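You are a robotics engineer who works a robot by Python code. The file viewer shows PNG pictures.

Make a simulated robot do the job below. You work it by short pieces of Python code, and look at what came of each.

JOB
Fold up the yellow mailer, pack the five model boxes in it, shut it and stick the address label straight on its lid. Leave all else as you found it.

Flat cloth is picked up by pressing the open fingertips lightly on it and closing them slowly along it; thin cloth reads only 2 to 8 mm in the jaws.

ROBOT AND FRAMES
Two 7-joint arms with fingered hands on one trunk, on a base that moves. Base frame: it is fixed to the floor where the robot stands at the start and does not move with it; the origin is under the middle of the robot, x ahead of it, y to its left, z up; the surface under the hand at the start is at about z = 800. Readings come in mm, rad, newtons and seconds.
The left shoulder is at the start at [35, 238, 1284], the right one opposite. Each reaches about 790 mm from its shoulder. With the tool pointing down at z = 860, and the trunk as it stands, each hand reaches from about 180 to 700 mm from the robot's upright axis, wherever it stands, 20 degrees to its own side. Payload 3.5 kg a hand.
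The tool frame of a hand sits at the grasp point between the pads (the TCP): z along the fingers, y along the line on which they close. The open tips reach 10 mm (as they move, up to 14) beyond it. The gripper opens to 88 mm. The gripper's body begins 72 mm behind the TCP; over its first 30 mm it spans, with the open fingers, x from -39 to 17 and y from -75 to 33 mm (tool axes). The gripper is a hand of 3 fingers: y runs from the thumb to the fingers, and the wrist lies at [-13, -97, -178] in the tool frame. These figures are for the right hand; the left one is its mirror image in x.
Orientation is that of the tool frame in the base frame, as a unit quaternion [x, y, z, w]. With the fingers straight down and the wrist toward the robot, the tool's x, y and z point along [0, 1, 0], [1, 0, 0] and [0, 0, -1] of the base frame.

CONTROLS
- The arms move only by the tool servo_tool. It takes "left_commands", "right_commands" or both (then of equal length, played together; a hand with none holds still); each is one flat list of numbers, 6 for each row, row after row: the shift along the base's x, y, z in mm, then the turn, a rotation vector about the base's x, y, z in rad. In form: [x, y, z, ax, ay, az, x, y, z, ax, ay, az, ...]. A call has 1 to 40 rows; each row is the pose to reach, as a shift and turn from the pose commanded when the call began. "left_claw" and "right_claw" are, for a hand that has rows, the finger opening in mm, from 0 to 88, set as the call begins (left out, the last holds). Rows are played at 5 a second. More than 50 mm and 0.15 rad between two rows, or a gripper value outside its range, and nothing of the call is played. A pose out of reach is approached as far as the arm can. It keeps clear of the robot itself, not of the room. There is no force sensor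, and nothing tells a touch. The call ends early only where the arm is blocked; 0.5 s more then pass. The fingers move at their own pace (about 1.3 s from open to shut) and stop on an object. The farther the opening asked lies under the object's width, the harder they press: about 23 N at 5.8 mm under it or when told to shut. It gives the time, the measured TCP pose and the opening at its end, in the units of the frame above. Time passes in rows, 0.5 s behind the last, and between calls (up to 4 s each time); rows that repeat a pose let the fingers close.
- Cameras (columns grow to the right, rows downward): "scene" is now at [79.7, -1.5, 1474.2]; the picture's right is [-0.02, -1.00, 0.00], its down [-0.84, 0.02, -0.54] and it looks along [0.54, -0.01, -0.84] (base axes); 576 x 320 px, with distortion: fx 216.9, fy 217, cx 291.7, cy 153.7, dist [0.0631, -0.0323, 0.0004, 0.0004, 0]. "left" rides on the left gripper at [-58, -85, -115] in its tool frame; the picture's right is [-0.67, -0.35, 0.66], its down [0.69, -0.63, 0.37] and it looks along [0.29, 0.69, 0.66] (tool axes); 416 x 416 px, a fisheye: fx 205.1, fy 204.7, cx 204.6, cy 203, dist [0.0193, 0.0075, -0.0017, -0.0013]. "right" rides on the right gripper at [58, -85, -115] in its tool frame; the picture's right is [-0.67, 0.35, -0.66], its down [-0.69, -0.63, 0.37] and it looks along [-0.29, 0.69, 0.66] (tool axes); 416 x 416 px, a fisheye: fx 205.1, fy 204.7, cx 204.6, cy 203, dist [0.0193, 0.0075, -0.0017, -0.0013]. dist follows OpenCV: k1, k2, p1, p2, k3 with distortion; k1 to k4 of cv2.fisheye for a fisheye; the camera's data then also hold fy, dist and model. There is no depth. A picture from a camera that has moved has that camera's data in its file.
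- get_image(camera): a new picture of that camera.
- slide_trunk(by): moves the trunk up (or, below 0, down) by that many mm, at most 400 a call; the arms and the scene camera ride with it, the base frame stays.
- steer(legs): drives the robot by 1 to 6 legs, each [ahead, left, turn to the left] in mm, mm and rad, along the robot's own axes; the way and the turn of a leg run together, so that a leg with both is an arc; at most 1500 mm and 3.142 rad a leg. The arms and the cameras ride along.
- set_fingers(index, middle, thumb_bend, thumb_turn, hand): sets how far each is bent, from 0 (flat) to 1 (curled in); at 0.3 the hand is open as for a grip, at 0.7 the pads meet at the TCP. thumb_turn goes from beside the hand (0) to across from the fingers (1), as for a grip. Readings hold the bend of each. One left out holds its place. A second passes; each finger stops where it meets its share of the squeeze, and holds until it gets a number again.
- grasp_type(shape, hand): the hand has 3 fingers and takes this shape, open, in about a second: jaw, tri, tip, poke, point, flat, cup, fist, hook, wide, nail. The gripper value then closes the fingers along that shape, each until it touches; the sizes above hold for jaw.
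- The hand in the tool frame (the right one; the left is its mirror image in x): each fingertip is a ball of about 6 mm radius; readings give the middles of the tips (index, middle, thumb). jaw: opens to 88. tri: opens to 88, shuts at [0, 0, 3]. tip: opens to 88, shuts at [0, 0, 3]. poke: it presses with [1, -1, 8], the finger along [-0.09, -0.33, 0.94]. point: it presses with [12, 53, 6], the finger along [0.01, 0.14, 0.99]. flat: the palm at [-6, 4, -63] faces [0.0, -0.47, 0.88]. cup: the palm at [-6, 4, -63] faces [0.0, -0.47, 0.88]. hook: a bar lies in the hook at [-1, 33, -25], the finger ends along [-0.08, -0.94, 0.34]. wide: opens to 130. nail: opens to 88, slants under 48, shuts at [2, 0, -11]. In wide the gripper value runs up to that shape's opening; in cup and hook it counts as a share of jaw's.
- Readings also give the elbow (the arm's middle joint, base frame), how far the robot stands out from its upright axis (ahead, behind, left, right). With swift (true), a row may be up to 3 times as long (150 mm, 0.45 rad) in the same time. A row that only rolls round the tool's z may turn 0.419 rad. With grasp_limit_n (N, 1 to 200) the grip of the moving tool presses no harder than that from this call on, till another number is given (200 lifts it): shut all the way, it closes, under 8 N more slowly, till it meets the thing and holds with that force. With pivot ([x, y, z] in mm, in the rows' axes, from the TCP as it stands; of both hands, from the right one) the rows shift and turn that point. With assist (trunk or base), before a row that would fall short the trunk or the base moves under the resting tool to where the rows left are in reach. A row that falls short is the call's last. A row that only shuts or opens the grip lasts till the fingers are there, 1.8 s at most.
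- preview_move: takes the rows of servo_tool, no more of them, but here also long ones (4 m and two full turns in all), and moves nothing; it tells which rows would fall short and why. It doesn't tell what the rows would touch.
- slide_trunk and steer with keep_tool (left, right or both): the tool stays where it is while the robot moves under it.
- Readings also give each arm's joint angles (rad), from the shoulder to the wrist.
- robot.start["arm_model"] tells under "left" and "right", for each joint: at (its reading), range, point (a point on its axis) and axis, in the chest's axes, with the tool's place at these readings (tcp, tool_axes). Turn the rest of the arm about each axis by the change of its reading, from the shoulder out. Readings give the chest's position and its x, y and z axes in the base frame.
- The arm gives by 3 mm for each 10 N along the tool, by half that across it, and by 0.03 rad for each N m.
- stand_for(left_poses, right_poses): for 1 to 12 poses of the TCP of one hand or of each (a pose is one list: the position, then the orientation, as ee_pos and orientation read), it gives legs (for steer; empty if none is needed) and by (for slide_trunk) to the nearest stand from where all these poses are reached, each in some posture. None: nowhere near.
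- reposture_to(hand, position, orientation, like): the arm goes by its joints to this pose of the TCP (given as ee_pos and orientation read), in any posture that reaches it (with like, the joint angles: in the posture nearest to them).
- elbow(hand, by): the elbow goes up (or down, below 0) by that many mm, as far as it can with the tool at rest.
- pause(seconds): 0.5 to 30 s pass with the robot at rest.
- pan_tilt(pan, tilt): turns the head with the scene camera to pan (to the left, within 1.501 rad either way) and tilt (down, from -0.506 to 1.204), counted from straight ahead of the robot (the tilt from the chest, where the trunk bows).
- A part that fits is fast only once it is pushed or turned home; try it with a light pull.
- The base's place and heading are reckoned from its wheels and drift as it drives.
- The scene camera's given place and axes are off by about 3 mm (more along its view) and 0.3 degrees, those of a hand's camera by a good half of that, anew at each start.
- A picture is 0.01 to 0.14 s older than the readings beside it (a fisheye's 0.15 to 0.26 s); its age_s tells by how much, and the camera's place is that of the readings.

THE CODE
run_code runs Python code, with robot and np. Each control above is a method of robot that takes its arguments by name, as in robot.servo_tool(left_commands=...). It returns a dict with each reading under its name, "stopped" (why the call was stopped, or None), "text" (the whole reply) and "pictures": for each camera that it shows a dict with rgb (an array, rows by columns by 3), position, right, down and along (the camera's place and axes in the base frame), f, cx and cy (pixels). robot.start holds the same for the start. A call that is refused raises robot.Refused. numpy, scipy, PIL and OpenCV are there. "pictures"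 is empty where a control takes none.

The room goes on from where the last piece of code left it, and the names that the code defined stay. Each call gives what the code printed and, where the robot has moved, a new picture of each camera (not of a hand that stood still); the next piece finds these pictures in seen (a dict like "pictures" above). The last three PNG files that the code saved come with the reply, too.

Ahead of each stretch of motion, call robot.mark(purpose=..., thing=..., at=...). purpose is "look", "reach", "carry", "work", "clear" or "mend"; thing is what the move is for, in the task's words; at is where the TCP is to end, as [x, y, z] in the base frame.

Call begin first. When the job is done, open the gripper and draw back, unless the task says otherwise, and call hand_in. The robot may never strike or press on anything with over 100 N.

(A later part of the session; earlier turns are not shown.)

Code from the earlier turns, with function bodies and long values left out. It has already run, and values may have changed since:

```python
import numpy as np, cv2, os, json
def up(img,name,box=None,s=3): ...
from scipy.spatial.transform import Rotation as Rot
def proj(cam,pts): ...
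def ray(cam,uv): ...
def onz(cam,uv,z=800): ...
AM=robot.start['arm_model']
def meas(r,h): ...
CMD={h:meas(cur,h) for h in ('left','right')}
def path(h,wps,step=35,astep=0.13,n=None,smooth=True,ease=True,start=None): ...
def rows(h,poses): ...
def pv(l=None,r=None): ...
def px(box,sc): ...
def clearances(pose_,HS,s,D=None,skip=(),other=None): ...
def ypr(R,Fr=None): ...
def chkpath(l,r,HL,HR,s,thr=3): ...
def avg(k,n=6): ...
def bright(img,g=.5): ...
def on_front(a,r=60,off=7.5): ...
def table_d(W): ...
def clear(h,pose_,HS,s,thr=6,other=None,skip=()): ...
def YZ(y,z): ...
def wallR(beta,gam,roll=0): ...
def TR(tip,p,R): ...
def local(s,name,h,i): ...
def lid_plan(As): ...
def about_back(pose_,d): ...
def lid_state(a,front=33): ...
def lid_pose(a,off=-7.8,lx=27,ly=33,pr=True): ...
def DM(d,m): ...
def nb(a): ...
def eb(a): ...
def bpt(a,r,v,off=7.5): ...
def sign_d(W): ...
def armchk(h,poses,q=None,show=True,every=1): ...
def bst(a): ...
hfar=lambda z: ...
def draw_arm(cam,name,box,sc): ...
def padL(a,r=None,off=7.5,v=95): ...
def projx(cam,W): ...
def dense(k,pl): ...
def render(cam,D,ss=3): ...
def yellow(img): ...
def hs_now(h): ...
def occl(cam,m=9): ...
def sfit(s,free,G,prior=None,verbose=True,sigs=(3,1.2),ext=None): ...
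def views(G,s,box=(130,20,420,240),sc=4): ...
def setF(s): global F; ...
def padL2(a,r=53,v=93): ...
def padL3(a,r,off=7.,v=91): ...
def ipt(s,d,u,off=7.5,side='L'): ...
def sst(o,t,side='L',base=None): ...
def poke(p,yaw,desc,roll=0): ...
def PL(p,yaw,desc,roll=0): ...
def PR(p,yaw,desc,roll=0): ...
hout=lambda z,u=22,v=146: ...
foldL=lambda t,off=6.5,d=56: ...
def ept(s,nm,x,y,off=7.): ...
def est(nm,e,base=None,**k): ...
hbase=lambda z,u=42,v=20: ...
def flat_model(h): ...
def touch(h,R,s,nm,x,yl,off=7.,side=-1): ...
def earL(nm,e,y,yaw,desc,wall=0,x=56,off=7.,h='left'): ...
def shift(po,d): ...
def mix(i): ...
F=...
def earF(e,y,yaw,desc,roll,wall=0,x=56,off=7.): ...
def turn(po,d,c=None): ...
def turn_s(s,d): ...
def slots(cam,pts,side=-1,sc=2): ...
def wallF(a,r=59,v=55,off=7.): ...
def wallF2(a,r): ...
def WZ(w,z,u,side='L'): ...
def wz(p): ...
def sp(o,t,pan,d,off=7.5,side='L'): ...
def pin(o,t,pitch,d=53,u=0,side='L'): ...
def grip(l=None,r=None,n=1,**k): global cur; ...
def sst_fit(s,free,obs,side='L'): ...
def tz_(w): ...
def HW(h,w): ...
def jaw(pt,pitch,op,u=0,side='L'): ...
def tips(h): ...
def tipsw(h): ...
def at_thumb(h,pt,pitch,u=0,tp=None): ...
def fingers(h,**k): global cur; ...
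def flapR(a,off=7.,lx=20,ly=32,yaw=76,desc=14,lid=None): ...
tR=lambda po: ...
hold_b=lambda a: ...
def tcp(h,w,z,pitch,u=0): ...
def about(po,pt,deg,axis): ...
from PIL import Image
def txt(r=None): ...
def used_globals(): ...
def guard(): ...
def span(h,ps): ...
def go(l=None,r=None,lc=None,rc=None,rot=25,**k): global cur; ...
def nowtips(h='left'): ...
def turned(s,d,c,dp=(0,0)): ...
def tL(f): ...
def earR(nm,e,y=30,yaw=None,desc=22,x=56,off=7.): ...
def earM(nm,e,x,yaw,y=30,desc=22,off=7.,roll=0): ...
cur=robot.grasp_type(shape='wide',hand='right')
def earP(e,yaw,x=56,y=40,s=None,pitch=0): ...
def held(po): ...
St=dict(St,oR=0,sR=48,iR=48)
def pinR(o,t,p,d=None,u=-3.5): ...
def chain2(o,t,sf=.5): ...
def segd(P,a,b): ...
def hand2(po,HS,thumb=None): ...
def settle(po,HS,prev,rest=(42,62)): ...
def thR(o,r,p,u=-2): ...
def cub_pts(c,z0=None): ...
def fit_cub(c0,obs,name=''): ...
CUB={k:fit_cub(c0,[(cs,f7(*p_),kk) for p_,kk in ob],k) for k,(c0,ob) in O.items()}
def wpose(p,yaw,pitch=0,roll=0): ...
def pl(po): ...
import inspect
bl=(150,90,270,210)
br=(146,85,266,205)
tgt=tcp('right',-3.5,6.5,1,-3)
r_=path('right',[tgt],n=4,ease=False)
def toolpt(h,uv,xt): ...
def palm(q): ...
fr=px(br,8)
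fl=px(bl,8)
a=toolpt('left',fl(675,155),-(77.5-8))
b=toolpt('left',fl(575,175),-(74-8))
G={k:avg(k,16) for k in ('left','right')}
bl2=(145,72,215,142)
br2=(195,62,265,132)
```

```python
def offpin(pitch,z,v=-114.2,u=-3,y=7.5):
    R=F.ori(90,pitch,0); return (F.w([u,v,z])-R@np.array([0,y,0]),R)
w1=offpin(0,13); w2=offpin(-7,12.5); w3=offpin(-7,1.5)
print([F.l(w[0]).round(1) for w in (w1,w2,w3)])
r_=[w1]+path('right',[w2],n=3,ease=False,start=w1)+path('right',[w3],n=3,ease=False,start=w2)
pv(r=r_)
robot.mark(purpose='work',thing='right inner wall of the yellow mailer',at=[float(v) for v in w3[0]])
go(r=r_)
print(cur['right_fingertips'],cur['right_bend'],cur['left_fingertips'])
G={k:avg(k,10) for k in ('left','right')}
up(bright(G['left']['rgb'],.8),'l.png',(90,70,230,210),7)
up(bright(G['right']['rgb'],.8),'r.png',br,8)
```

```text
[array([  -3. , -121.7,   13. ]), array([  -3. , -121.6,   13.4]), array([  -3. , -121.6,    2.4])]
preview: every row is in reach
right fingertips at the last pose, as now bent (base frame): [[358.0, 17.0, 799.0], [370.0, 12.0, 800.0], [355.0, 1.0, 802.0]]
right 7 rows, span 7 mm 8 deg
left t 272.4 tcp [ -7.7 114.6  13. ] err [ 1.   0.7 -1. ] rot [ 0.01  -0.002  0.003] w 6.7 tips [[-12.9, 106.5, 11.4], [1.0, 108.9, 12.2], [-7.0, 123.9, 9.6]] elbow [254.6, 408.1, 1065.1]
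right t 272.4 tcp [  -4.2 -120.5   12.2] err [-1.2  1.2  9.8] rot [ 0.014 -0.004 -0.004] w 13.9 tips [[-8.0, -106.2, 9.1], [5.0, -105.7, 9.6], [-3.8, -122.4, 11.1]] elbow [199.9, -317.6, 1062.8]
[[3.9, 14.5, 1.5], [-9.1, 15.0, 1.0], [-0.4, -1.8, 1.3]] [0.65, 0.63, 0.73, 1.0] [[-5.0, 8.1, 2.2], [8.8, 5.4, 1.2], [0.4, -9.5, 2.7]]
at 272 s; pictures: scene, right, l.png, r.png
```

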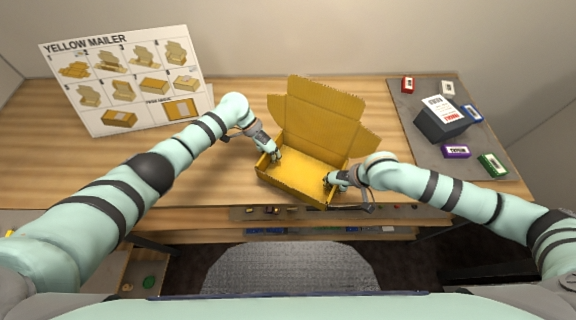

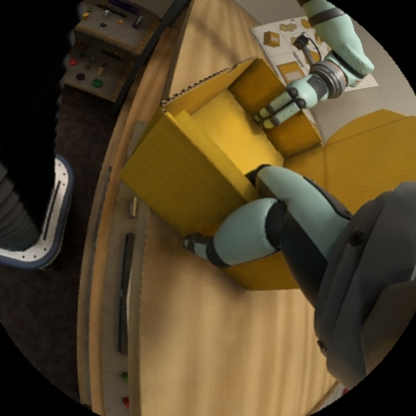

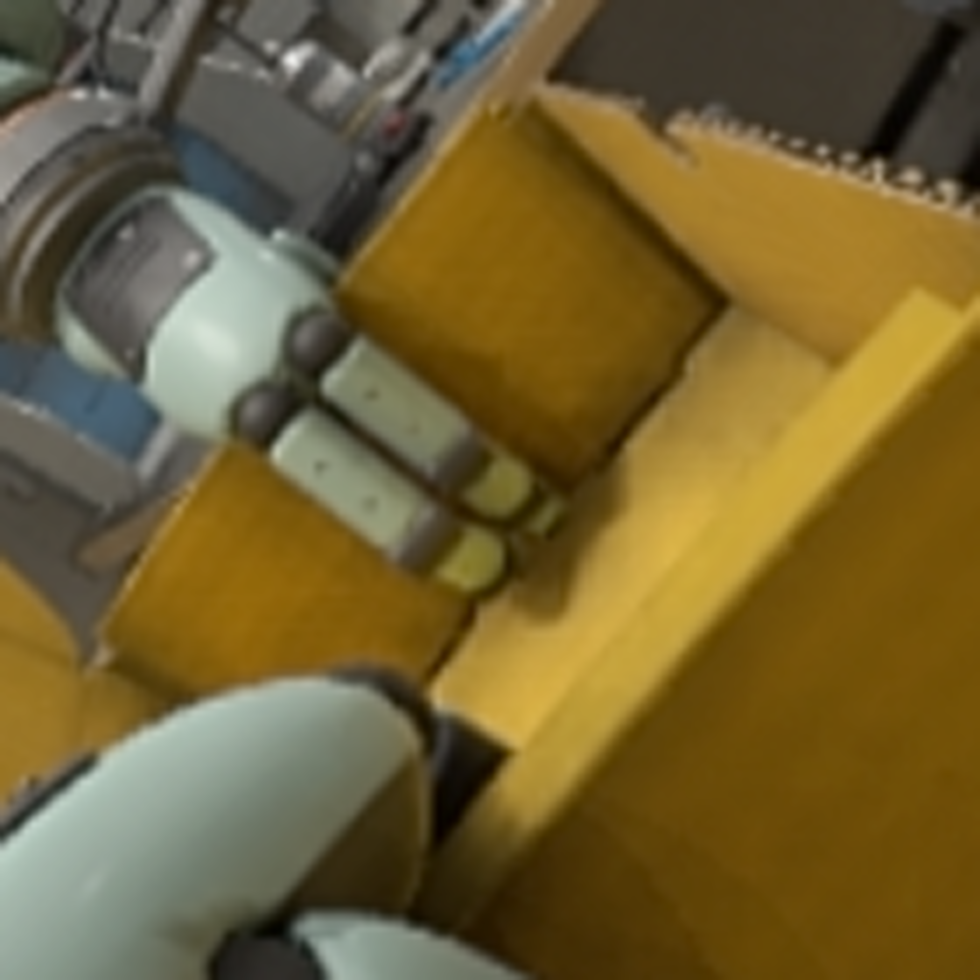

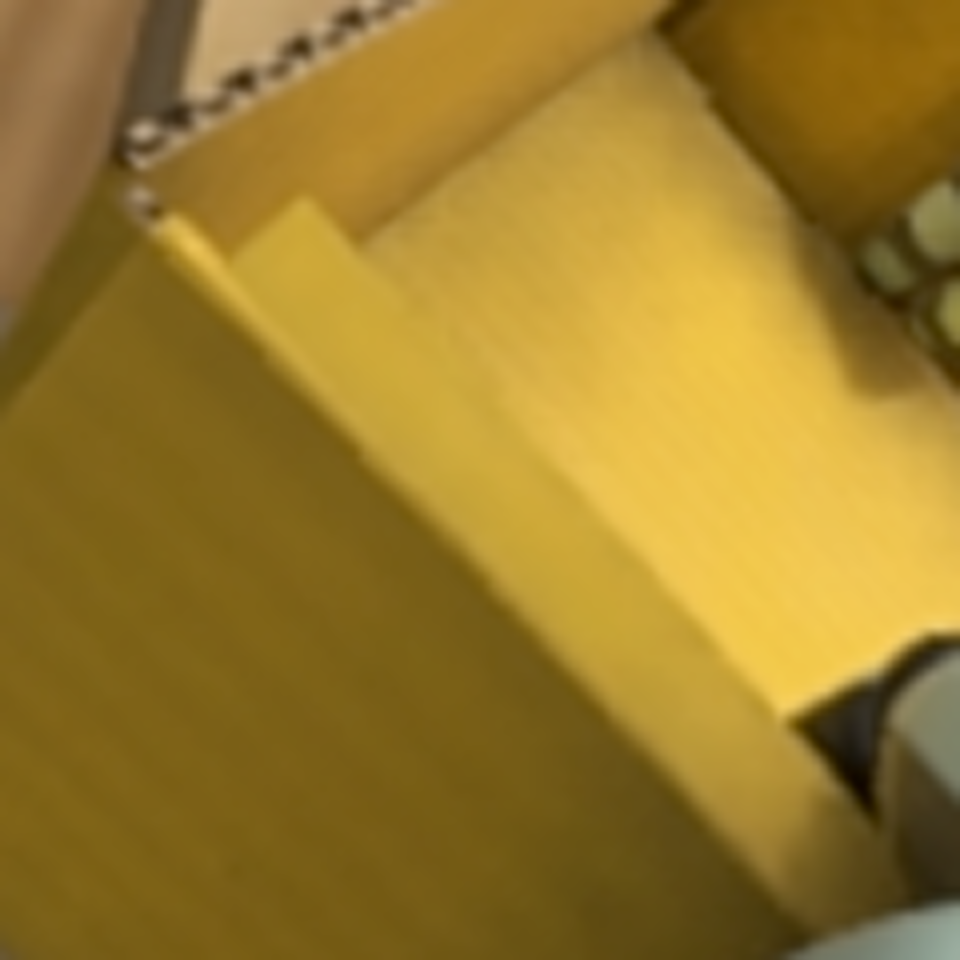

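```python
G={k:avg(k,16) for k in ('left','right')}
bl2=(145,72,215,142); br2=(212,48,282,118)
up(bright(G['left']['rgb'],.7),'l.png',bl2,14)
up(bright(G['right']['rgb'],.7),'r.png',br2,14)
for k in ('left','right'): print(k,F.l(G[k]['position']).round(1))
```

```text
left [-62.6 208.  121. ]
right [ -61.8 -190.5  136.7]
at 272 s; pictures: l.png, r.png
```

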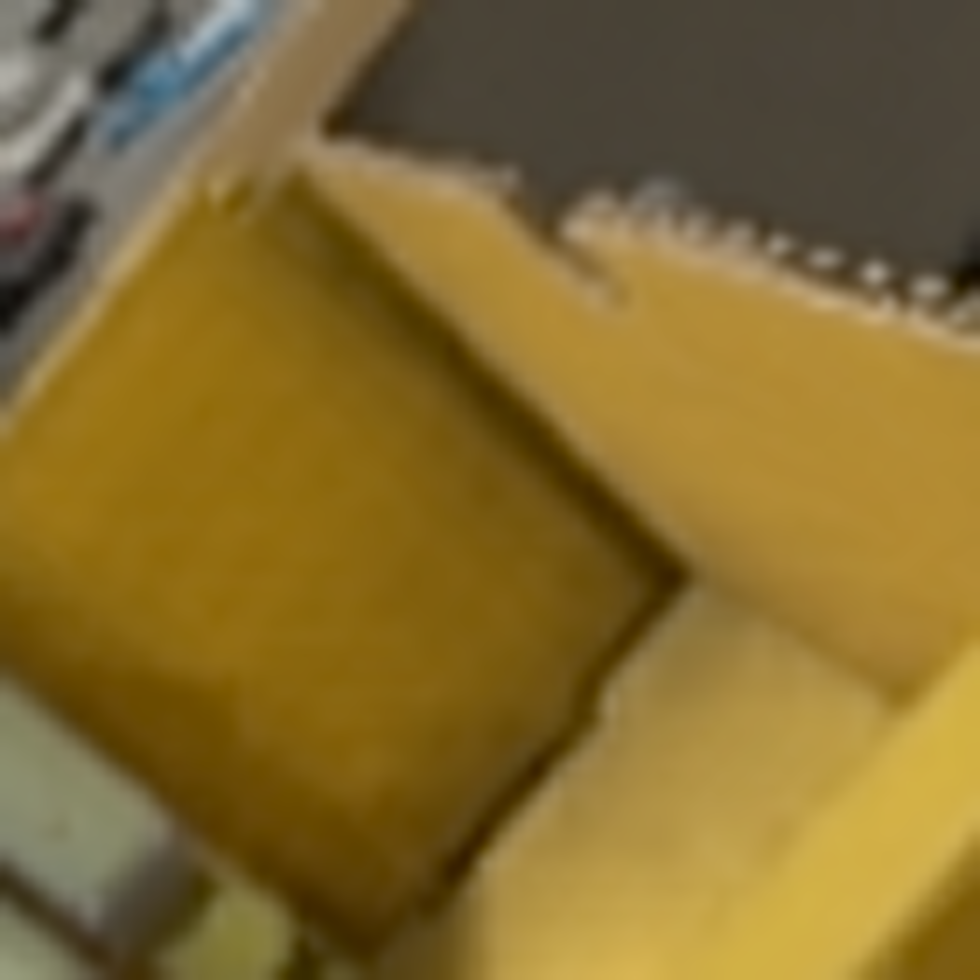

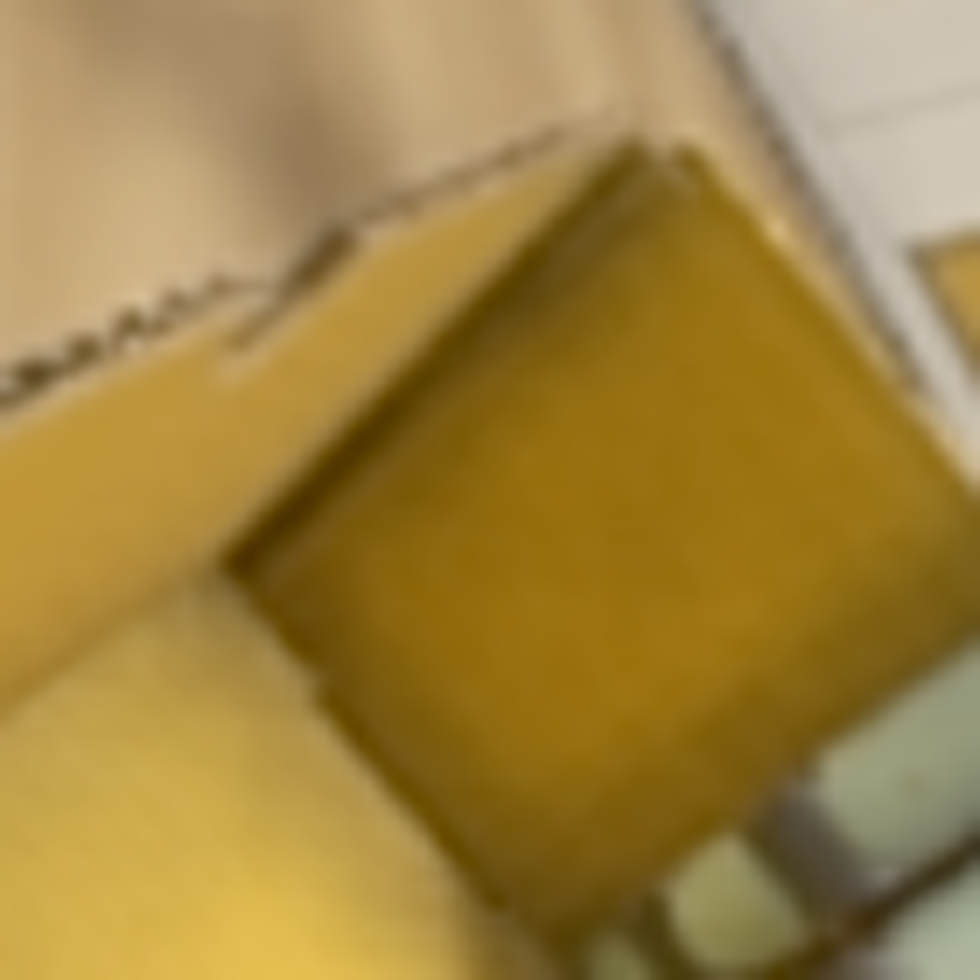

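```python
def rect(cam,o,ax,ay,nx,ny,res):
    X,Y=np.meshgrid(np.arange(nx)*res,np.arange(ny)*res)
    P=np.array(o)+X[...,None]*np.array(ax)+Y[...,None]*np.array(ay)
    uv=proj(cam,P).astype(np.float32)
    return cv2.remap(cam['rgb'],uv[...,0],uv[...,1],cv2.INTER_CUBIC)
U=F.R[:,0]; V=F.R[:,1]; Z=np.array([0,0,1.])
ims=[]
for k,v in (('right',109.8),('left',-109.8)):
    im=bright(rect(G[k],F.w([-95,v,90]),U,-Z,950,525,.2),.7).copy()
    for z in (0,3,73,76):
        y=int((90-z)/.2); im[y,::12]=(0,0,255); im[y,1::12]=(0,0,255)
    for u in (-74,-52,-29,29,52,74):
        x=int((u+95)/.2); im[::12,x]=(0,0,255)
    ims.append(im)
Image.fromarray(np.vstack(ims)).save('c.png')
```

```text
at 272 s; pictures: c.png
```

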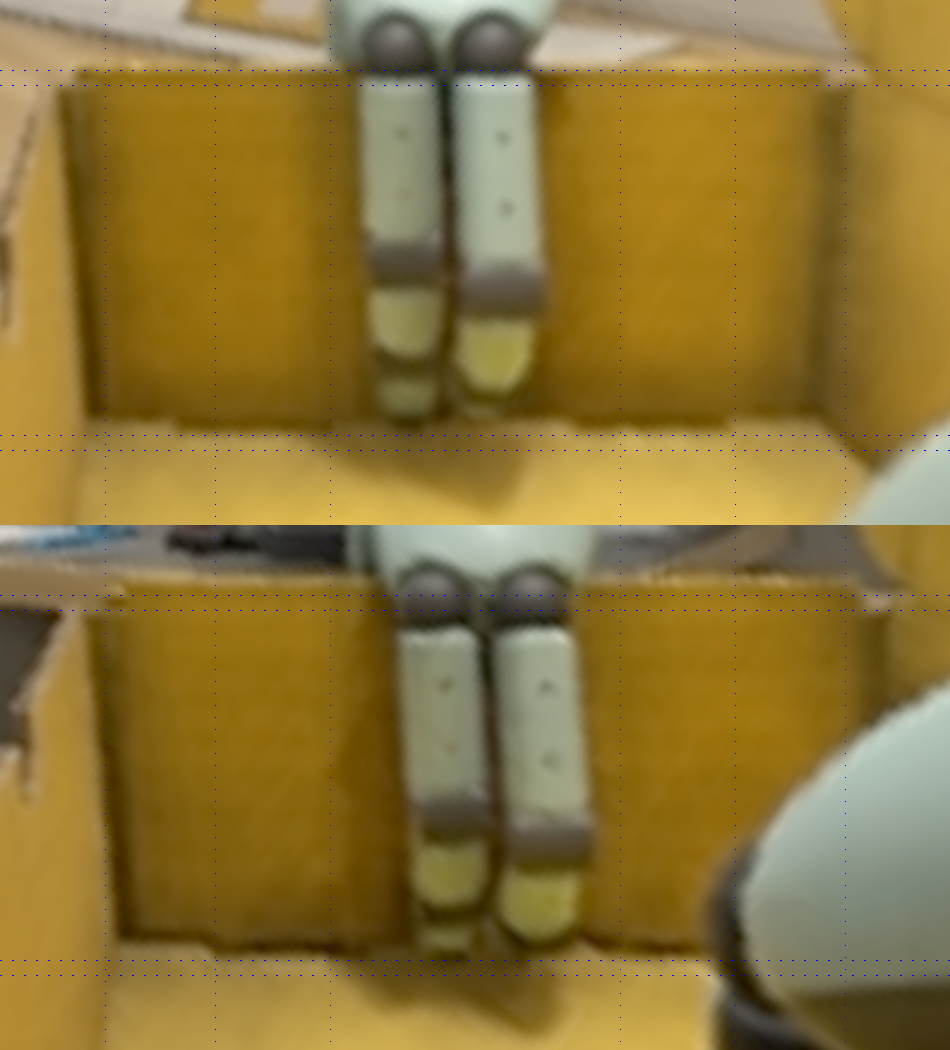

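```python
w1=offpin(-4,12.5,y=6.7); w2=offpin(2,14,y=6.7); w3=offpin(2,-3,y=6.7)
print([F.l(w[0]).round(1) for w in (w1,w2,w3)])
r_=[w1]+path('right',[w2],n=2,ease=False,start=w1)+path('right',[w3],n=4,ease=False,start=w2)
robot.mark(purpose='work',thing='right inner wall of the yellow mailer',at=[float(v) for v in w3[0]])
go(r=r_,grasp_limit_n=14)
print(cur['right_fingertips'],cur['right_bend'],cur['left_fingertips'])
def wallpic(name='c.png'):
    global G
    G={k:avg(k,10) for k in ('left','right')}; ims=[]
    for k,v in (('right',109.8),('left',-109.8)):
        im=bright(rect(G[k],F.w([-95,v,90]),F.R[:,0],[0,0,-1.],950,525,.2),.7).copy()
        for z in (0,3,73,76):
            y=int((90-z)/.2); im[y,::12]=(0,0,255); im[y,1::12]=(0,0,255)
        ims.append(im)
    Image.fromarray(np.vstack(ims)).save(name)
wallpic()
up(bright(G['right']['rgb'],.8),'r.png',br,8)
```

```text
[array([  -3. , -120.9,   13. ]), array([  -3. , -120.9,   13.8]), array([  -3. , -120.9,   -3.2])]
right 7 rows, span 11 mm 9 deg
left t 274.1 tcp [ -7.9 114.7  13.4] err [ 0.7  0.8 -0.6] rot [ 0.01  -0.002  0.003] w 6.8 tips [[-13.2, 106.6, 11.8], [0.7, 109.0, 12.6], [-7.2, 124.0, 10.0]] elbow [254.1, 409.8, 1062.3]
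right t 274.1 tcp [  -4.1 -118.    10.9] err [-1.1  2.9 14.1] rot [-0.002 -0.003  0.   ] w 13.1 tips [[-9.2, -104.9, 9.8], [4.6, -102.1, 10.8], [-3.6, -121.2, 8.7]] elbow [178.2, -328.1, 1061.7]
[[5.1, 13.0, 1.5], [-8.7, 15.9, 0.7], [-0.4, -3.3, 2.1]] [0.67, 0.63, 0.72, 1.0] [[-5.0, 8.1, 2.2], [8.8, 5.4, 1.2], [0.4, -9.5, 2.7]]
at 274 s; pictures: scene, right, c.png, r.png
```

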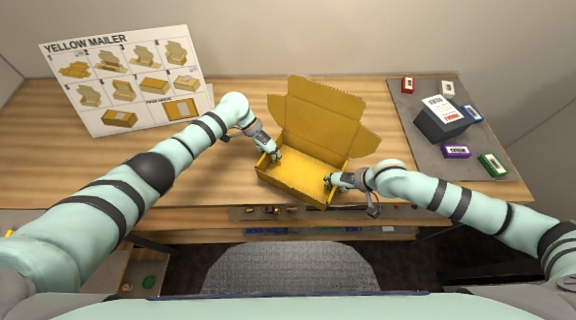

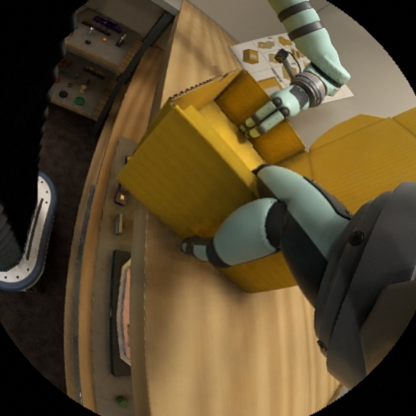

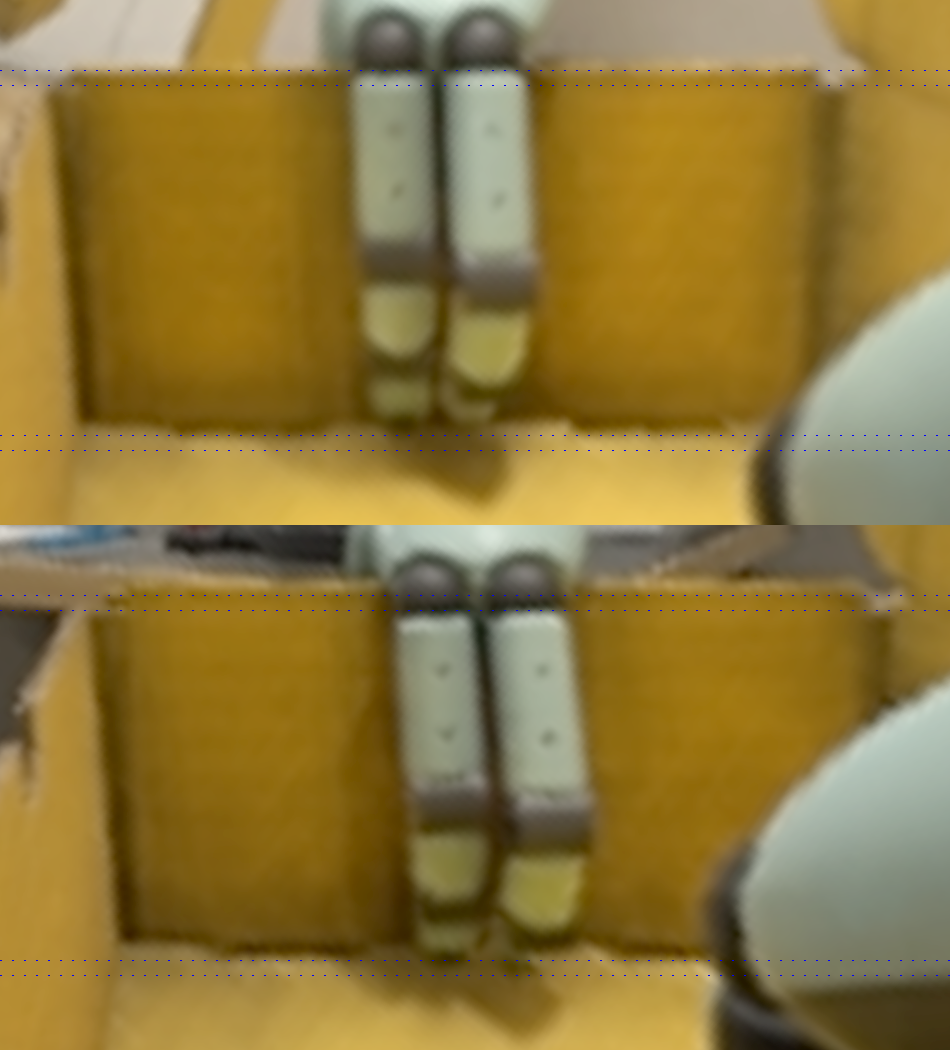

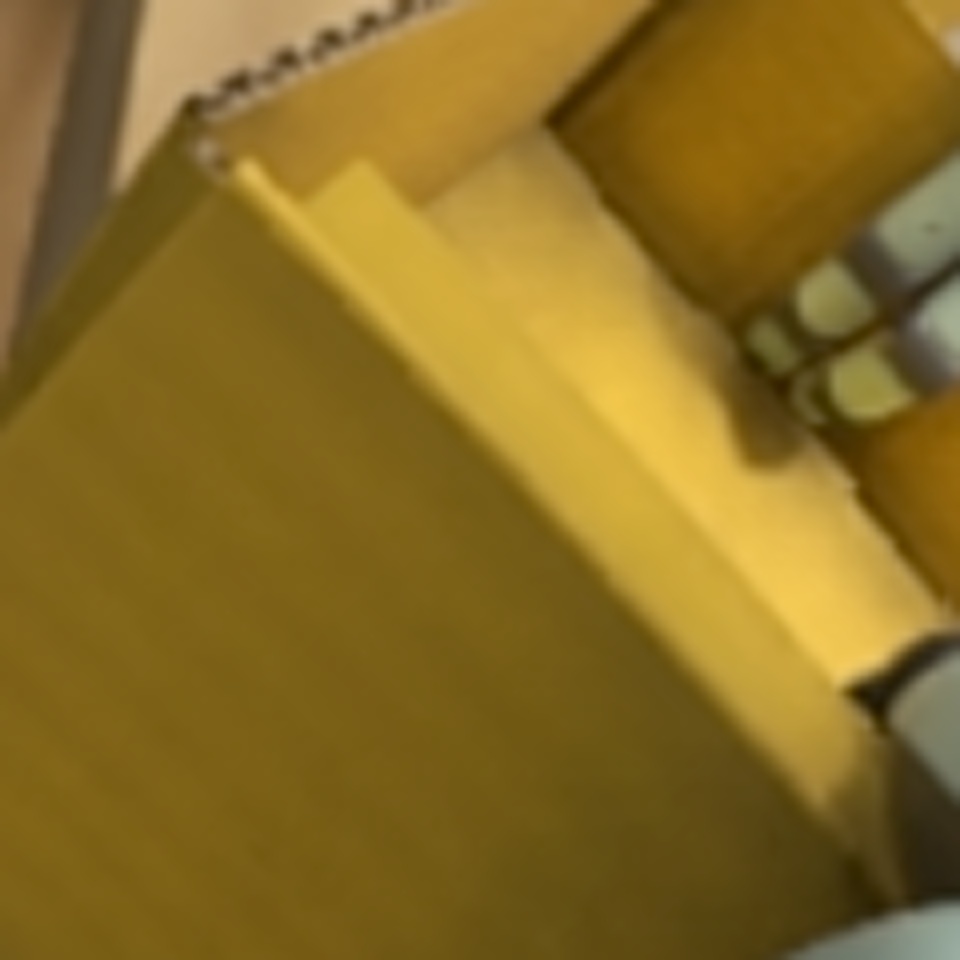

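```python
w2=offpin(2,13.5,y=5.5)
robot.mark(purpose='work',thing='right inner wall of the yellow mailer',at=[float(v) for v in w2[0]])
go(r=path('right',[w2],n=2,ease=False),grasp_limit_n=200)
print(cur['right_fingertips'],cur['right_bend'])
wallpic()
up(bright(G['right']['rgb'],.8),'r.png',br,8)
print({k:robot.start[k] for k in robot.start if 'chest' in k or 'trunk' in k or 'stands' in k})
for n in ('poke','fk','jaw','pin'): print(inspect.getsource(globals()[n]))
print(PL,PR)
```

```text
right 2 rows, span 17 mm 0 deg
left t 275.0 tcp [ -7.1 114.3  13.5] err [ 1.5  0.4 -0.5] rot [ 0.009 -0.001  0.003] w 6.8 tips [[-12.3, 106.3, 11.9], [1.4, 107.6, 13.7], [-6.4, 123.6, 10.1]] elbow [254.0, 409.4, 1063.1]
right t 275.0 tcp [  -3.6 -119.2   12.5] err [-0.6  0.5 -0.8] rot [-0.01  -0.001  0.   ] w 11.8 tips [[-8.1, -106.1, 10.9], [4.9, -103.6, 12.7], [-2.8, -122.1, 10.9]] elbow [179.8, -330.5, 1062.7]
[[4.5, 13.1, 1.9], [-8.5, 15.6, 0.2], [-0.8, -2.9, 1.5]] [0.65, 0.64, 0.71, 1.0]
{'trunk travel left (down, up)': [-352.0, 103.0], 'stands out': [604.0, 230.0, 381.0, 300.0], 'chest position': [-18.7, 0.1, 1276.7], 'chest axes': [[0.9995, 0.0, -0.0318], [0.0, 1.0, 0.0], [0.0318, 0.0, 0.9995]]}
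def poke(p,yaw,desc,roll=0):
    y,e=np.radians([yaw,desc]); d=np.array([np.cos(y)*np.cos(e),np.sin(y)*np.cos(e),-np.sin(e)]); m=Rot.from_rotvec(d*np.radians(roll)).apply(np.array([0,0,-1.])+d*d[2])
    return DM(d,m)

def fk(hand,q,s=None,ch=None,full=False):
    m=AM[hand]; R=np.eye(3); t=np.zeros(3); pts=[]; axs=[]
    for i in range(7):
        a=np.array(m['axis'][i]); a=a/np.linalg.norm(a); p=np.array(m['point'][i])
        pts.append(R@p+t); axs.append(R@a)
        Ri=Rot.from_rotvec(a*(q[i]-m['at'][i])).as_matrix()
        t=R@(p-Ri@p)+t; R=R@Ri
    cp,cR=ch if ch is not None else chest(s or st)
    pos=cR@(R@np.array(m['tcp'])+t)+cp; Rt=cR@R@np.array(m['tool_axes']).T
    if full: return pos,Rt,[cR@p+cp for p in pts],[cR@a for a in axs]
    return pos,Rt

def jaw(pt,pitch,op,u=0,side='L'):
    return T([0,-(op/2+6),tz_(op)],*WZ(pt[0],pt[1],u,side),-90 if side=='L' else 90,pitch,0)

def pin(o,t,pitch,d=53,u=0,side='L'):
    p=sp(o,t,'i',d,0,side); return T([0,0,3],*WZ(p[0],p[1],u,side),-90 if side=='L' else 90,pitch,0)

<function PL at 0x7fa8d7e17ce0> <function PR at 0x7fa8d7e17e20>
at 275 s; pictures: scene, c.png, r.png
```

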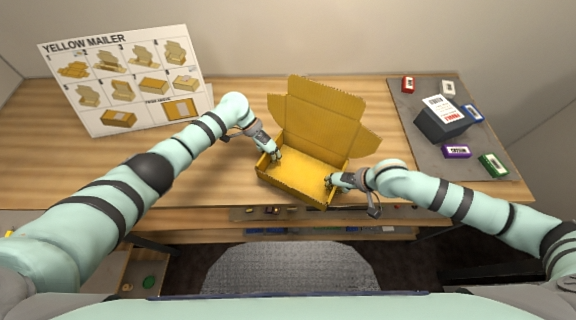

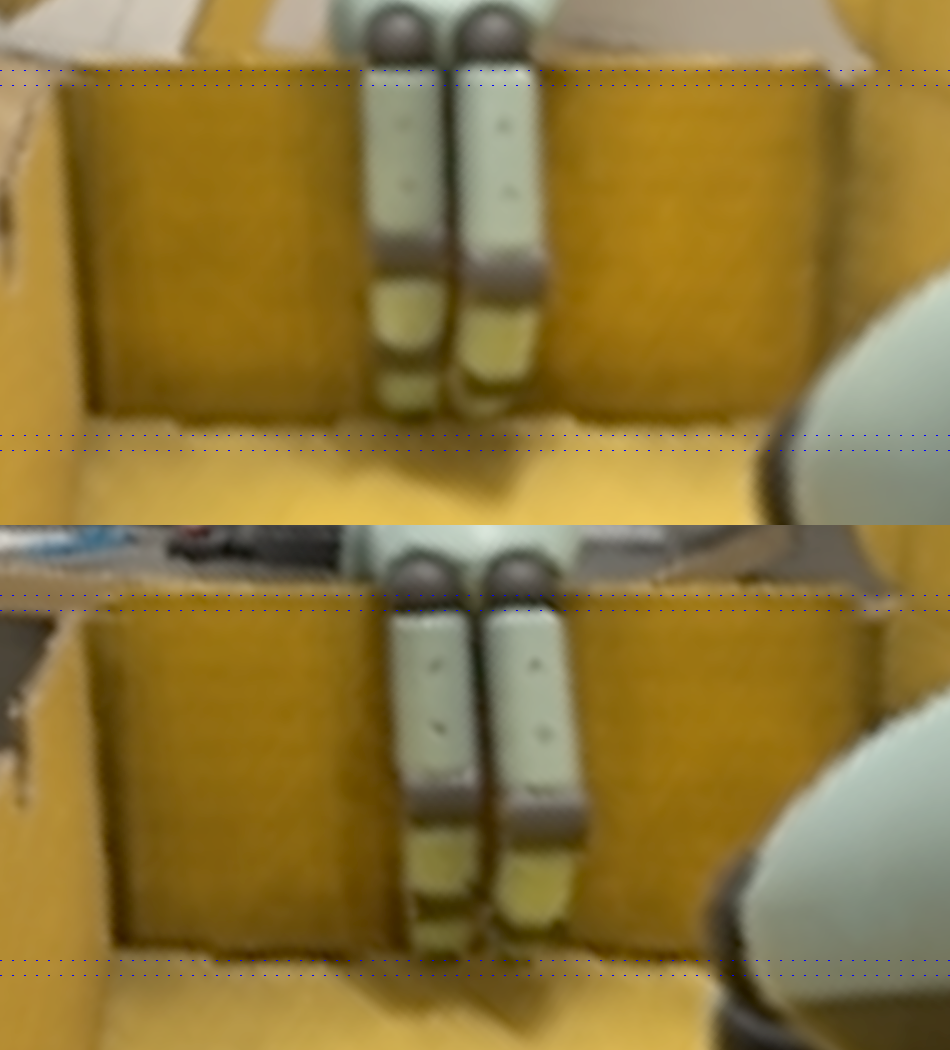

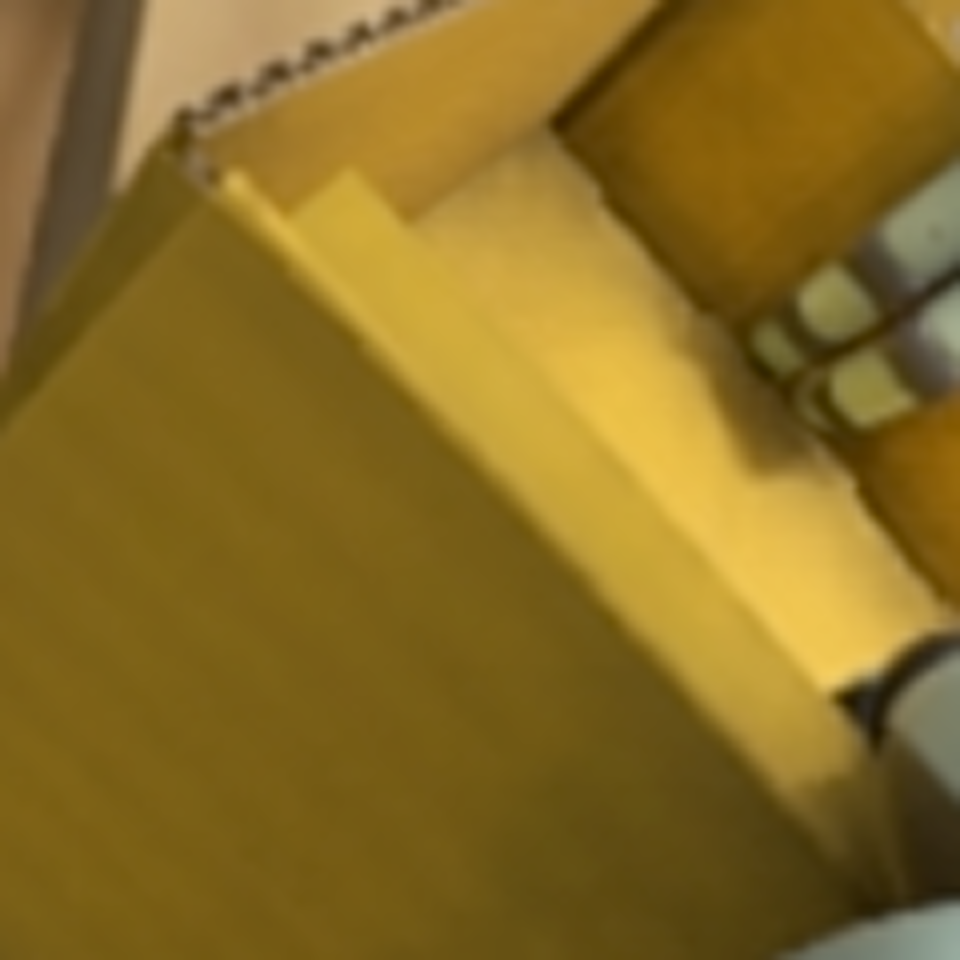

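```python
def gpose(nm,pitch=0,roll=0,z=816,flip=0):
    c=CUB[nm]; return wpose([c[0],c[1],z],c[2]+flip,pitch,roll)
for nm in ('red','white','blue','purple','green'):
    for pt in (0,6):
        r=robot.stand_for(right_poses=[pl(gpose(nm,pt))]); print(nm,pt,{k:r[k] for k in r if k in('legs','by')})
print(r['text'])
# reach straight ahead of the right shoulder
hd=0.091; 
for d in (650,700,730,760,790,820,850,880):
    p=np.array([6.3,111.5,0])+Rot.from_euler('z',hd).apply([d,-238,816])
    r=robot.stand_for(right_poses=[pl(wpose(p,np.degrees(hd)))]); print(d,{k:r[k] for k in r if k in('legs','by')})
```

```text
red 0 {'legs': [[0.0, -300.0, 0.0], [0.0, 0.0, 1.047]], 'by': -200.0}
red 6 {'legs': [[0.0, -225.0, 0.0], [0.0, 0.0, 0.262]], 'by': -300.0}
white 0 {'legs': [[0.0, -375.0, 0.0], [0.0, 0.0, 0.262]], 'by': -300.0}
white 6 {'legs': [[0.0, -300.0, 0.0], [0.0, 0.0, 0.262]], 'by': -300.0}
blue 0 {'legs': [[0.0, -225.0, 0.0]], 'by': -300.0}
blue 6 {'legs': [[0.0, -225.0, 0.0]], 'by': -300.0}
purple 0 {'legs': [[0.0, -150.0, 0.0]], 'by': -200.0}
purple 6 {'legs': [[0.0, -150.0, 0.0]], 'by': -200.0}
green 0 {'legs': [[0.0, -75.0, 0.0]], 'by': -200.0}
green 6 {'legs': [[0.0, -75.0, 0.0]], 'by': -100.0}
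legs: [[0.0, -75.0, 0.0]]
by: -100.0
650 {'legs': [], 'by': -200.0}
700 {'legs': [], 'by': -300.0}
730 {'legs': [[0.0, 0.0, 0.262]], 'by': -200.0}
760 {'legs': [[0.0, 0.0, 0.262]], 'by': -300.0}
790 {'legs': [[0.0, 0.0, 0.262]], 'by': -300.0}
820 {'legs': [[0.0, -150.0, 0.0], [0.0, 0.0, 1.047]], 'by': -200.0}
850 {'legs': [[0.0, -225.0, 0.0], [0.0, 0.0, 1.047]], 'by': -300.0}
880 {'legs': [[75.0, -300.0, 0.0], [0.0, 0.0, 1.571]], 'by': -200.0}
at 275 s; pictures: scene
```

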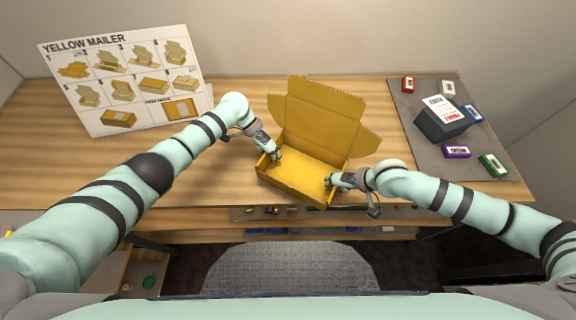

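```python
G={k:avg(k,6) for k in ('scene','left','right')}
up(bright(G['right']['rgb'],.55),'r.png',(0,0,208,416),3)
up(bright(G['scene']['rgb'],.55),'s.png',(100,190,560,320),3)
up(bright(G['left']['rgb'],.5),'l.png',(130,0,416,130),4)
print(G['right']['position'],G['left']['position'],G['scene']['position'])
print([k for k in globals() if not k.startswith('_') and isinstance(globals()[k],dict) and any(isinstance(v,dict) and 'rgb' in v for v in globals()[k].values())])
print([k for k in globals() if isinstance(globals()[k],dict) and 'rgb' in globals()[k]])
```

```text
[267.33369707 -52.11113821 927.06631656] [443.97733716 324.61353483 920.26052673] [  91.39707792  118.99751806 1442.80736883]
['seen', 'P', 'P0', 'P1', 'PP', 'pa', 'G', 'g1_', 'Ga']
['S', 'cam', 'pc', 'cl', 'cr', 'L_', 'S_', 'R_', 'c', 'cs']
at 275 s; pictures: r.png, s.png, l.png
```

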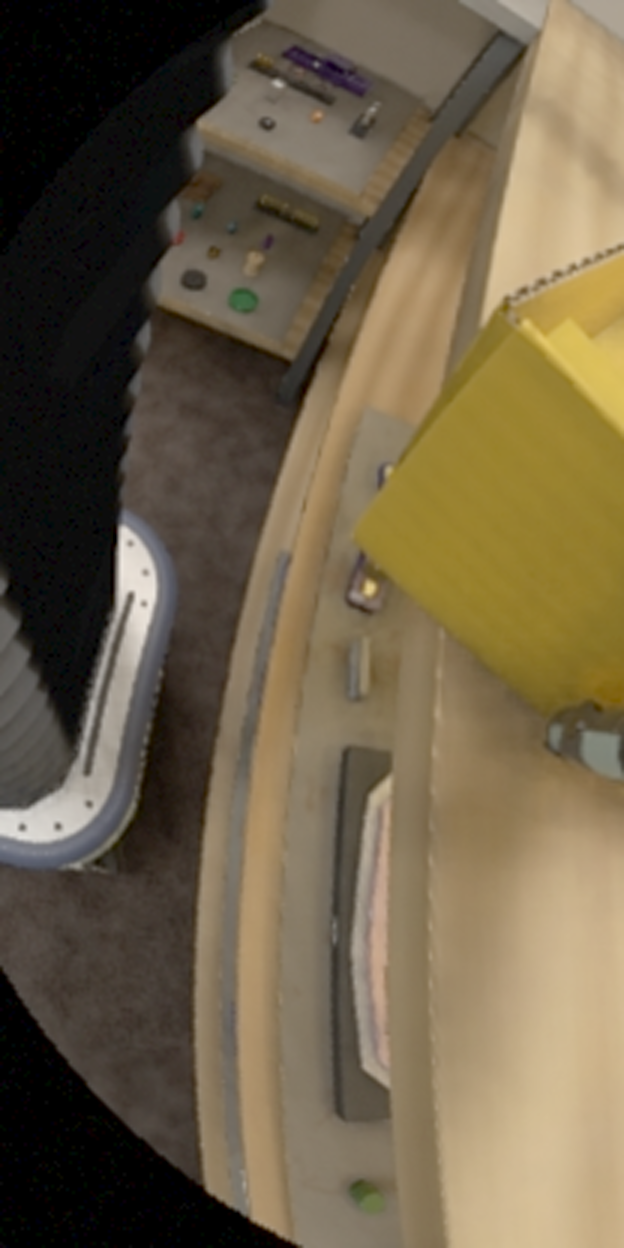

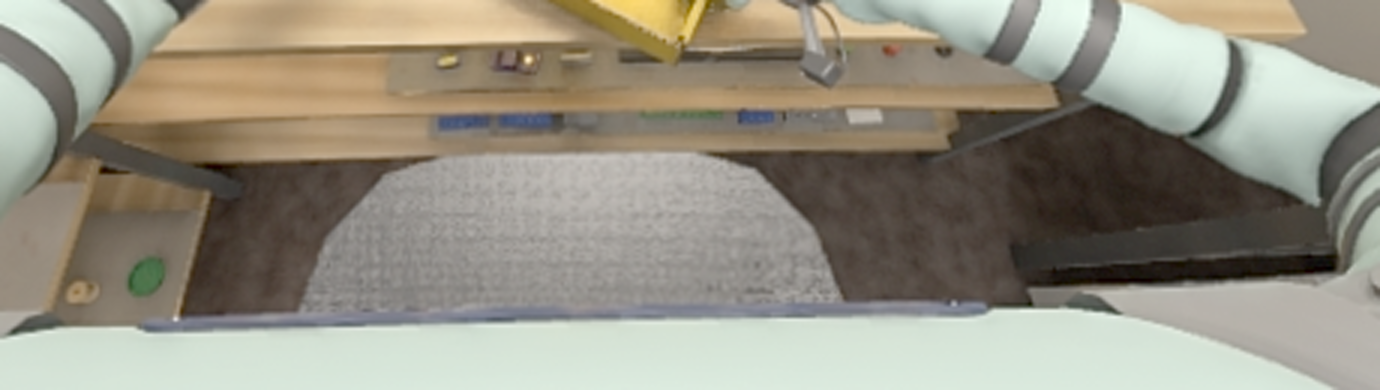

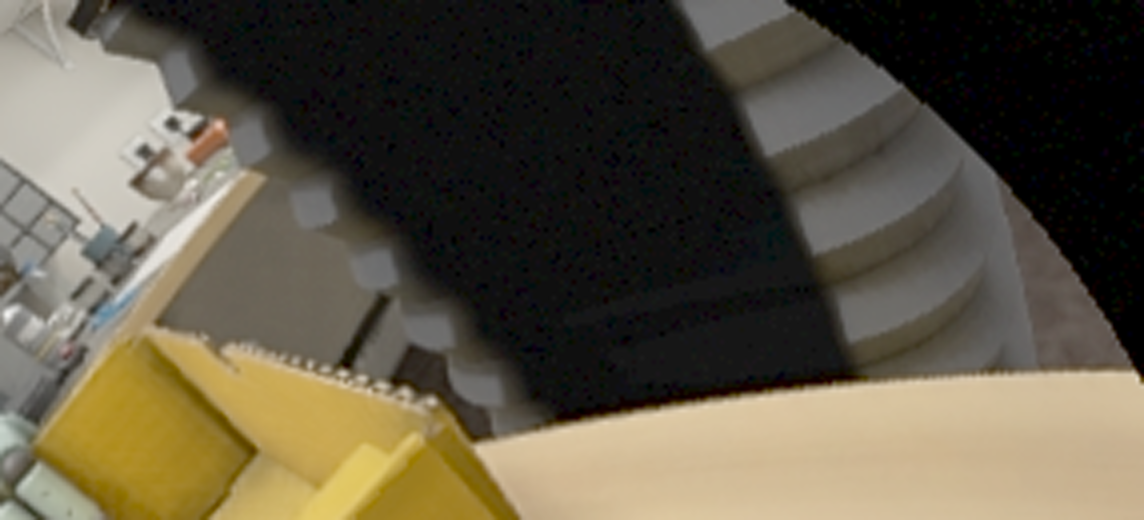

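```python
bx,by,bh=cur['robot x, y, heading']; Rb=Rot.from_euler('z',bh).as_matrix(); tb=lambda p:Rb.T@(np.array(p)-[bx,by,0])
f=px((0,0,208,416),3); fs=px((100,190,560,320),3)
pts=[(122,510),(150,528),(168,557),(178,600),(170,645),(160,690),(150,750),(140,800),(125,835),(100,857),(60,868),(5,866)]
for z in (100,150,200,250,300):
    print(z,[tb(onz(G['right'],f(*p),z))[:2].round(0).tolist() for p in pts])
def line2(o1,o2):
    # line parallel to the robot's y: intersect in the (x,z) plane
    A=[];b=[]
    for cam,uv in (o1,o2):
        o=tb(cam['position']); r=Rb.T@ray(cam,uv); n=np.array([-r[2],r[0]]); A.append(n); b.append(n@o[[0,2]])
    return np.linalg.solve(A,b).round(0)
print('top',line2((G['right'],f(432,900)),(G['scene'],fs(900,33))))
print('shelf1',line2((G['right'],f(243,900)),(G['scene'],fs(760,108))))
print('shelf2',line2((G['right'],f(197,900)),(G['scene'],fs(760,151))))
print('legs',tb(onz(G['scene'],fs(925,163),0)),tb(onz(G['scene'],fs(240,190),0)),'desk leg',tb(onz(G['scene'],fs(1015,255),0)), onz(G['scene'],fs(1015,255),0))
print('grey front',[tb(onz(G['scene'],fs(570,154),z)).round(0) for z in (300,500,700,900,1000,1100)])
```

```text
100 [[102.0, 282.0], [151.0, 269.0], [190.0, 235.0], [222.0, 178.0], [228.0, 113.0], [229.0, 51.0], [232.0, -27.0], [230.0, -91.0], [217.0, -136.0], [190.0, -169.0], [143.0, -192.0], [75.0, -205.0]]
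150 [[111.0, 254.0], [157.0, 242.0], [194.0, 210.0], [224.0, 156.0], [229.0, 95.0], [230.0, 37.0], [233.0, -37.0], [231.0, -97.0], [219.0, -140.0], [193.0, -170.0], [149.0, -191.0], [85.0, -204.0]]
200 [[119.0, 225.0], [162.0, 214.0], [197.0, 184.0], [225.0, 134.0], [230.0, 77.0], [231.0, 22.0], [233.0, -47.0], [232.0, -103.0], [221.0, -143.0], [197.0, -171.0], [155.0, -191.0], [95.0, -203.0]]
250 [[128.0, 197.0], [168.0, 187.0], [200.0, 159.0], [226.0, 112.0], [231.0, 59.0], [232.0, 8.0], [234.0, -56.0], [233.0, -108.0], [222.0, -146.0], [200.0, -172.0], [161.0, -191.0], [105.0, -201.0]]
300 [[137.0, 169.0], [174.0, 159.0], [203.0, 133.0], [228.0, 90.0], [232.0, 41.0], [233.0, -7.0], [235.0, -66.0], [234.0, -114.0], [224.0, -149.0], [203.0, -173.0], [167.0, -190.0], [116.0, -200.0]]
top [319. 772.]
shelf1 [318. 450.]
shelf2 [308. 172.]
legs [ 314.09200775 -717.91134288    0.        ] [287.08994903 664.8379304    0.        ] desk leg [ 151.67497148 -837.08099309    0.        ] [ 233.41667509 -708.33406972    0.        ]
grey front [array([285.,   4., 300.]), array([250.,   4., 500.]), array([215.,   3., 700.]), array([180.,   2., 900.]), array([ 163.,    2., 1000.]), array([1.45e+02, 1.00e+00, 1.10e+03])]
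at 275 s; pictures: none, as the robot has not moved
```

```python
for d in (600,640,680,720,750,780,810,840):
    p=np.array([6.3,111.5,0])+Rot.from_euler('z',hd).apply([d,-238,816])
    t=robot.preview_move(right_commands=rows('right',[wpose([450,-100,950],5),wpose(p,np.degrees(hd))]))['text']; print(d,t.split('right fingertips')[0].replace('\n',' | '))
print(AM['right']['range'])
```

```text
600 every row is in reach | 
640 every row is in reach | 
680 right hand would fall short: row 2 (row 2: the arm is stretched; short by 8.0 mm and 0.0 rad; the last pose is in reach with the trunk moved by -100.0 mm; with assist the robot looks for a place from which the rows are in reach) | 
720 right hand would fall short: row 2 (row 2: the arm is stretched; short by 44.0 mm and 0.0 rad; the last pose is in reach with the trunk moved by -150.0 mm; with assist the robot looks for a place from which the rows are in reach) | 
750 right hand would fall short: row 2 (row 2: the arm is stretched; short by 72.0 mm and 0.0 rad; the last pose is in reach with the trunk moved by -200.0 mm; with assist the robot looks for a place from which the rows are in reach) | 
780 right hand would fall short: row 2 (row 2: the arm is stretched; short by 100.0 mm and 0.0 rad; the last pose is in reach with the trunk moved by -250.0 mm; with assist the robot looks for a place from which the rows are in reach) | 
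810 right hand would fall short: row 2 (row 2: the arm is stretched; short by 128.0 mm and 0.0 rad; the last pose is in reach with the trunk moved by -300.0 mm; with assist the robot looks for a place from which the rows are in reach) | 
840 right hand would fall short: row 2 (row 2: the arm is stretched; short by 156.0 mm and 0.0 rad; the last pose is in reach with the trunk moved by -300.0 mm; with assist the robot looks for a place from which the rows are in reach) | 
[[-1.15192, 2.96706], [-0.40143, 2.56563], [-2.56563, 2.56563], [0.03491, 2.51327], [-2.86234, 2.86234], [-2.86234, 2.86234], [-3.00197, 3.00197]]
at 275 s; pictures: scene
```

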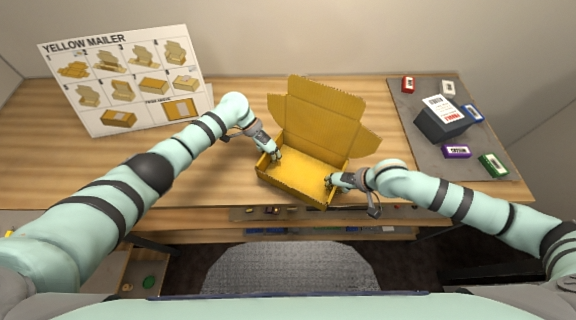

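```python
G={k:avg(k,6) for k in ('scene',)}
St.update(x=410.3,y=111,yaw=-25.2,lid=2)
St=sfit(St,['x','y','yaw','back','lid','fL','fR'],G)
cen=np.array([St['x'],St['y'],0]); dyaw=5.3-St['yaw']
def rigid(po,deg,dp,c):
    Rz=Rot.from_euler('z',deg,degrees=True).as_matrix(); return (c+Rz@(po[0]-c)+np.array(dp,float),Rz@po[1])
prof=[(0,0,6),(.06,.04,11),(.2,.16,13),(.38,.34,13),(.58,.55,13),(.77,.75,13),(.92,.91,13),(1,1,13)]
dp=np.array([6,58.])
Lr=[rigid(CMD['left'],dyaw*a,[*(dp*b),z],cen) for a,b,z in prof]; Rr=[rigid(CMD['right'],dyaw*a,[*(dp*b),z],cen) for a,b,z in prof]
pv(Lr,Rr)
armchk('left',Lr,every=4); armchk('right',Rr,every=4); print(dyaw,Lr[-1][0],Rr[-1][0])
```

```text
{'x': 412.9, 'y': 109.3, 'yaw': -24.7, 'back': 85.8, 'lid': 2.4, 'fL': -6.0, 'fR': -2.5} cost 214.8
preview: every row is in reach
left fingertips at the last pose, as now bent (base frame): [[395.0, 271.0, 825.0], [409.0, 272.0, 826.0], [399.0, 287.0, 824.0]]
right fingertips at the last pose, as now bent (base frame): [[418.0, 61.0, 825.0], [431.0, 64.0, 826.0], [423.0, 45.0, 825.0]]
0 err 0.1 table 141 sign 138 reach 556 wrist [  8. 225. 189.] elbow [ 255.  411. 1063.] [ 0.86  0.3  -0.75  0.87  2.06 -1.75 -1.18]
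4 err 0.0 table 148 sign 152 reach 500 wrist [-70. 247. 196.] elbow [ 196.  485. 1039.] [ 0.64  0.53 -0.71  1.32  1.94 -1.52 -0.92]
7 err 0.2 table 148 sign 184 reach 463 wrist [-124.  253.  196.] elbow [ 151.  520. 1030.] [ 0.49  0.64 -0.66  1.53  1.81 -1.36 -0.76]
0 err 0.1 table 146 sign 583 reach 366 wrist [  10. -223.  194.] elbow [ 181. -334. 1065.] [ 0.37  0.93 -0.95  2.    1.03 -0.83  0.17]
4 err 0.0 table 153 sign 539 reach 412 wrist [  65. -180.  201.] elbow [ 244. -309. 1092.] [ 0.64  0.91 -1.1   1.79  1.52 -0.8  -0.35]
7 err 0.0 table 153 sign 495 reach 457 wrist [ 101. -134.  201.] elbow [ 278. -270. 1091.] [ 0.77  0.78 -1.12  1.57  1.83 -0.95 -0.69]
29.952682575173714 [398.57580978 279.2796831  827.        ] [423.5237338   46.94503133 826.30805277]
at 275 s; pictures: scene
```

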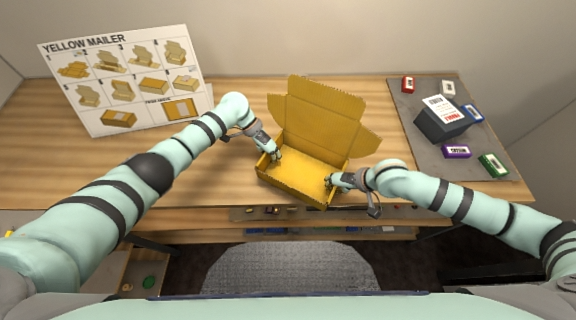

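```python
robot.mark(purpose='carry',thing='yellow mailer',at=[float(v) for v in Rr[-1][0]])
St=turned(St,dyaw,cen,dp); St['dz']=13; setF(St)
go(Lr,Rr,rot=32)
G={k:avg(k,4) for k in ('scene','left','right')}
views(G,St,box=(150,40,440,260),sc=4)
```

```text
left 8 rows, span 83 mm 30 deg
right 8 rows, span 81 mm 30 deg
left t 277.0 tcp [ -9.3 114.   26. ] err [ 0.6  0.6 -1. ] rot [ 0.007 -0.002  0.005] w 6.8 tips [[-14.6, 105.9, 24.4], [-0.3, 108.0, 25.3], [-8.5, 123.2, 22.5]] elbow [147.8, 519.7, 1031.0]
right t 277.0 tcp [  -6.4 -121.6   26.9] err [ 0.2 -1.4  0.6] rot [-0.005  0.001 -0.003] w 11.7 tips [[-10.7, -108.4, 25.4], [2.3, -106.1, 27.2], [-5.6, -124.5, 25.3]] elbow [274.3, -267.7, 1090.7]
at 277 s; pictures: scene, right, left, s.png, l.png, r.png
```

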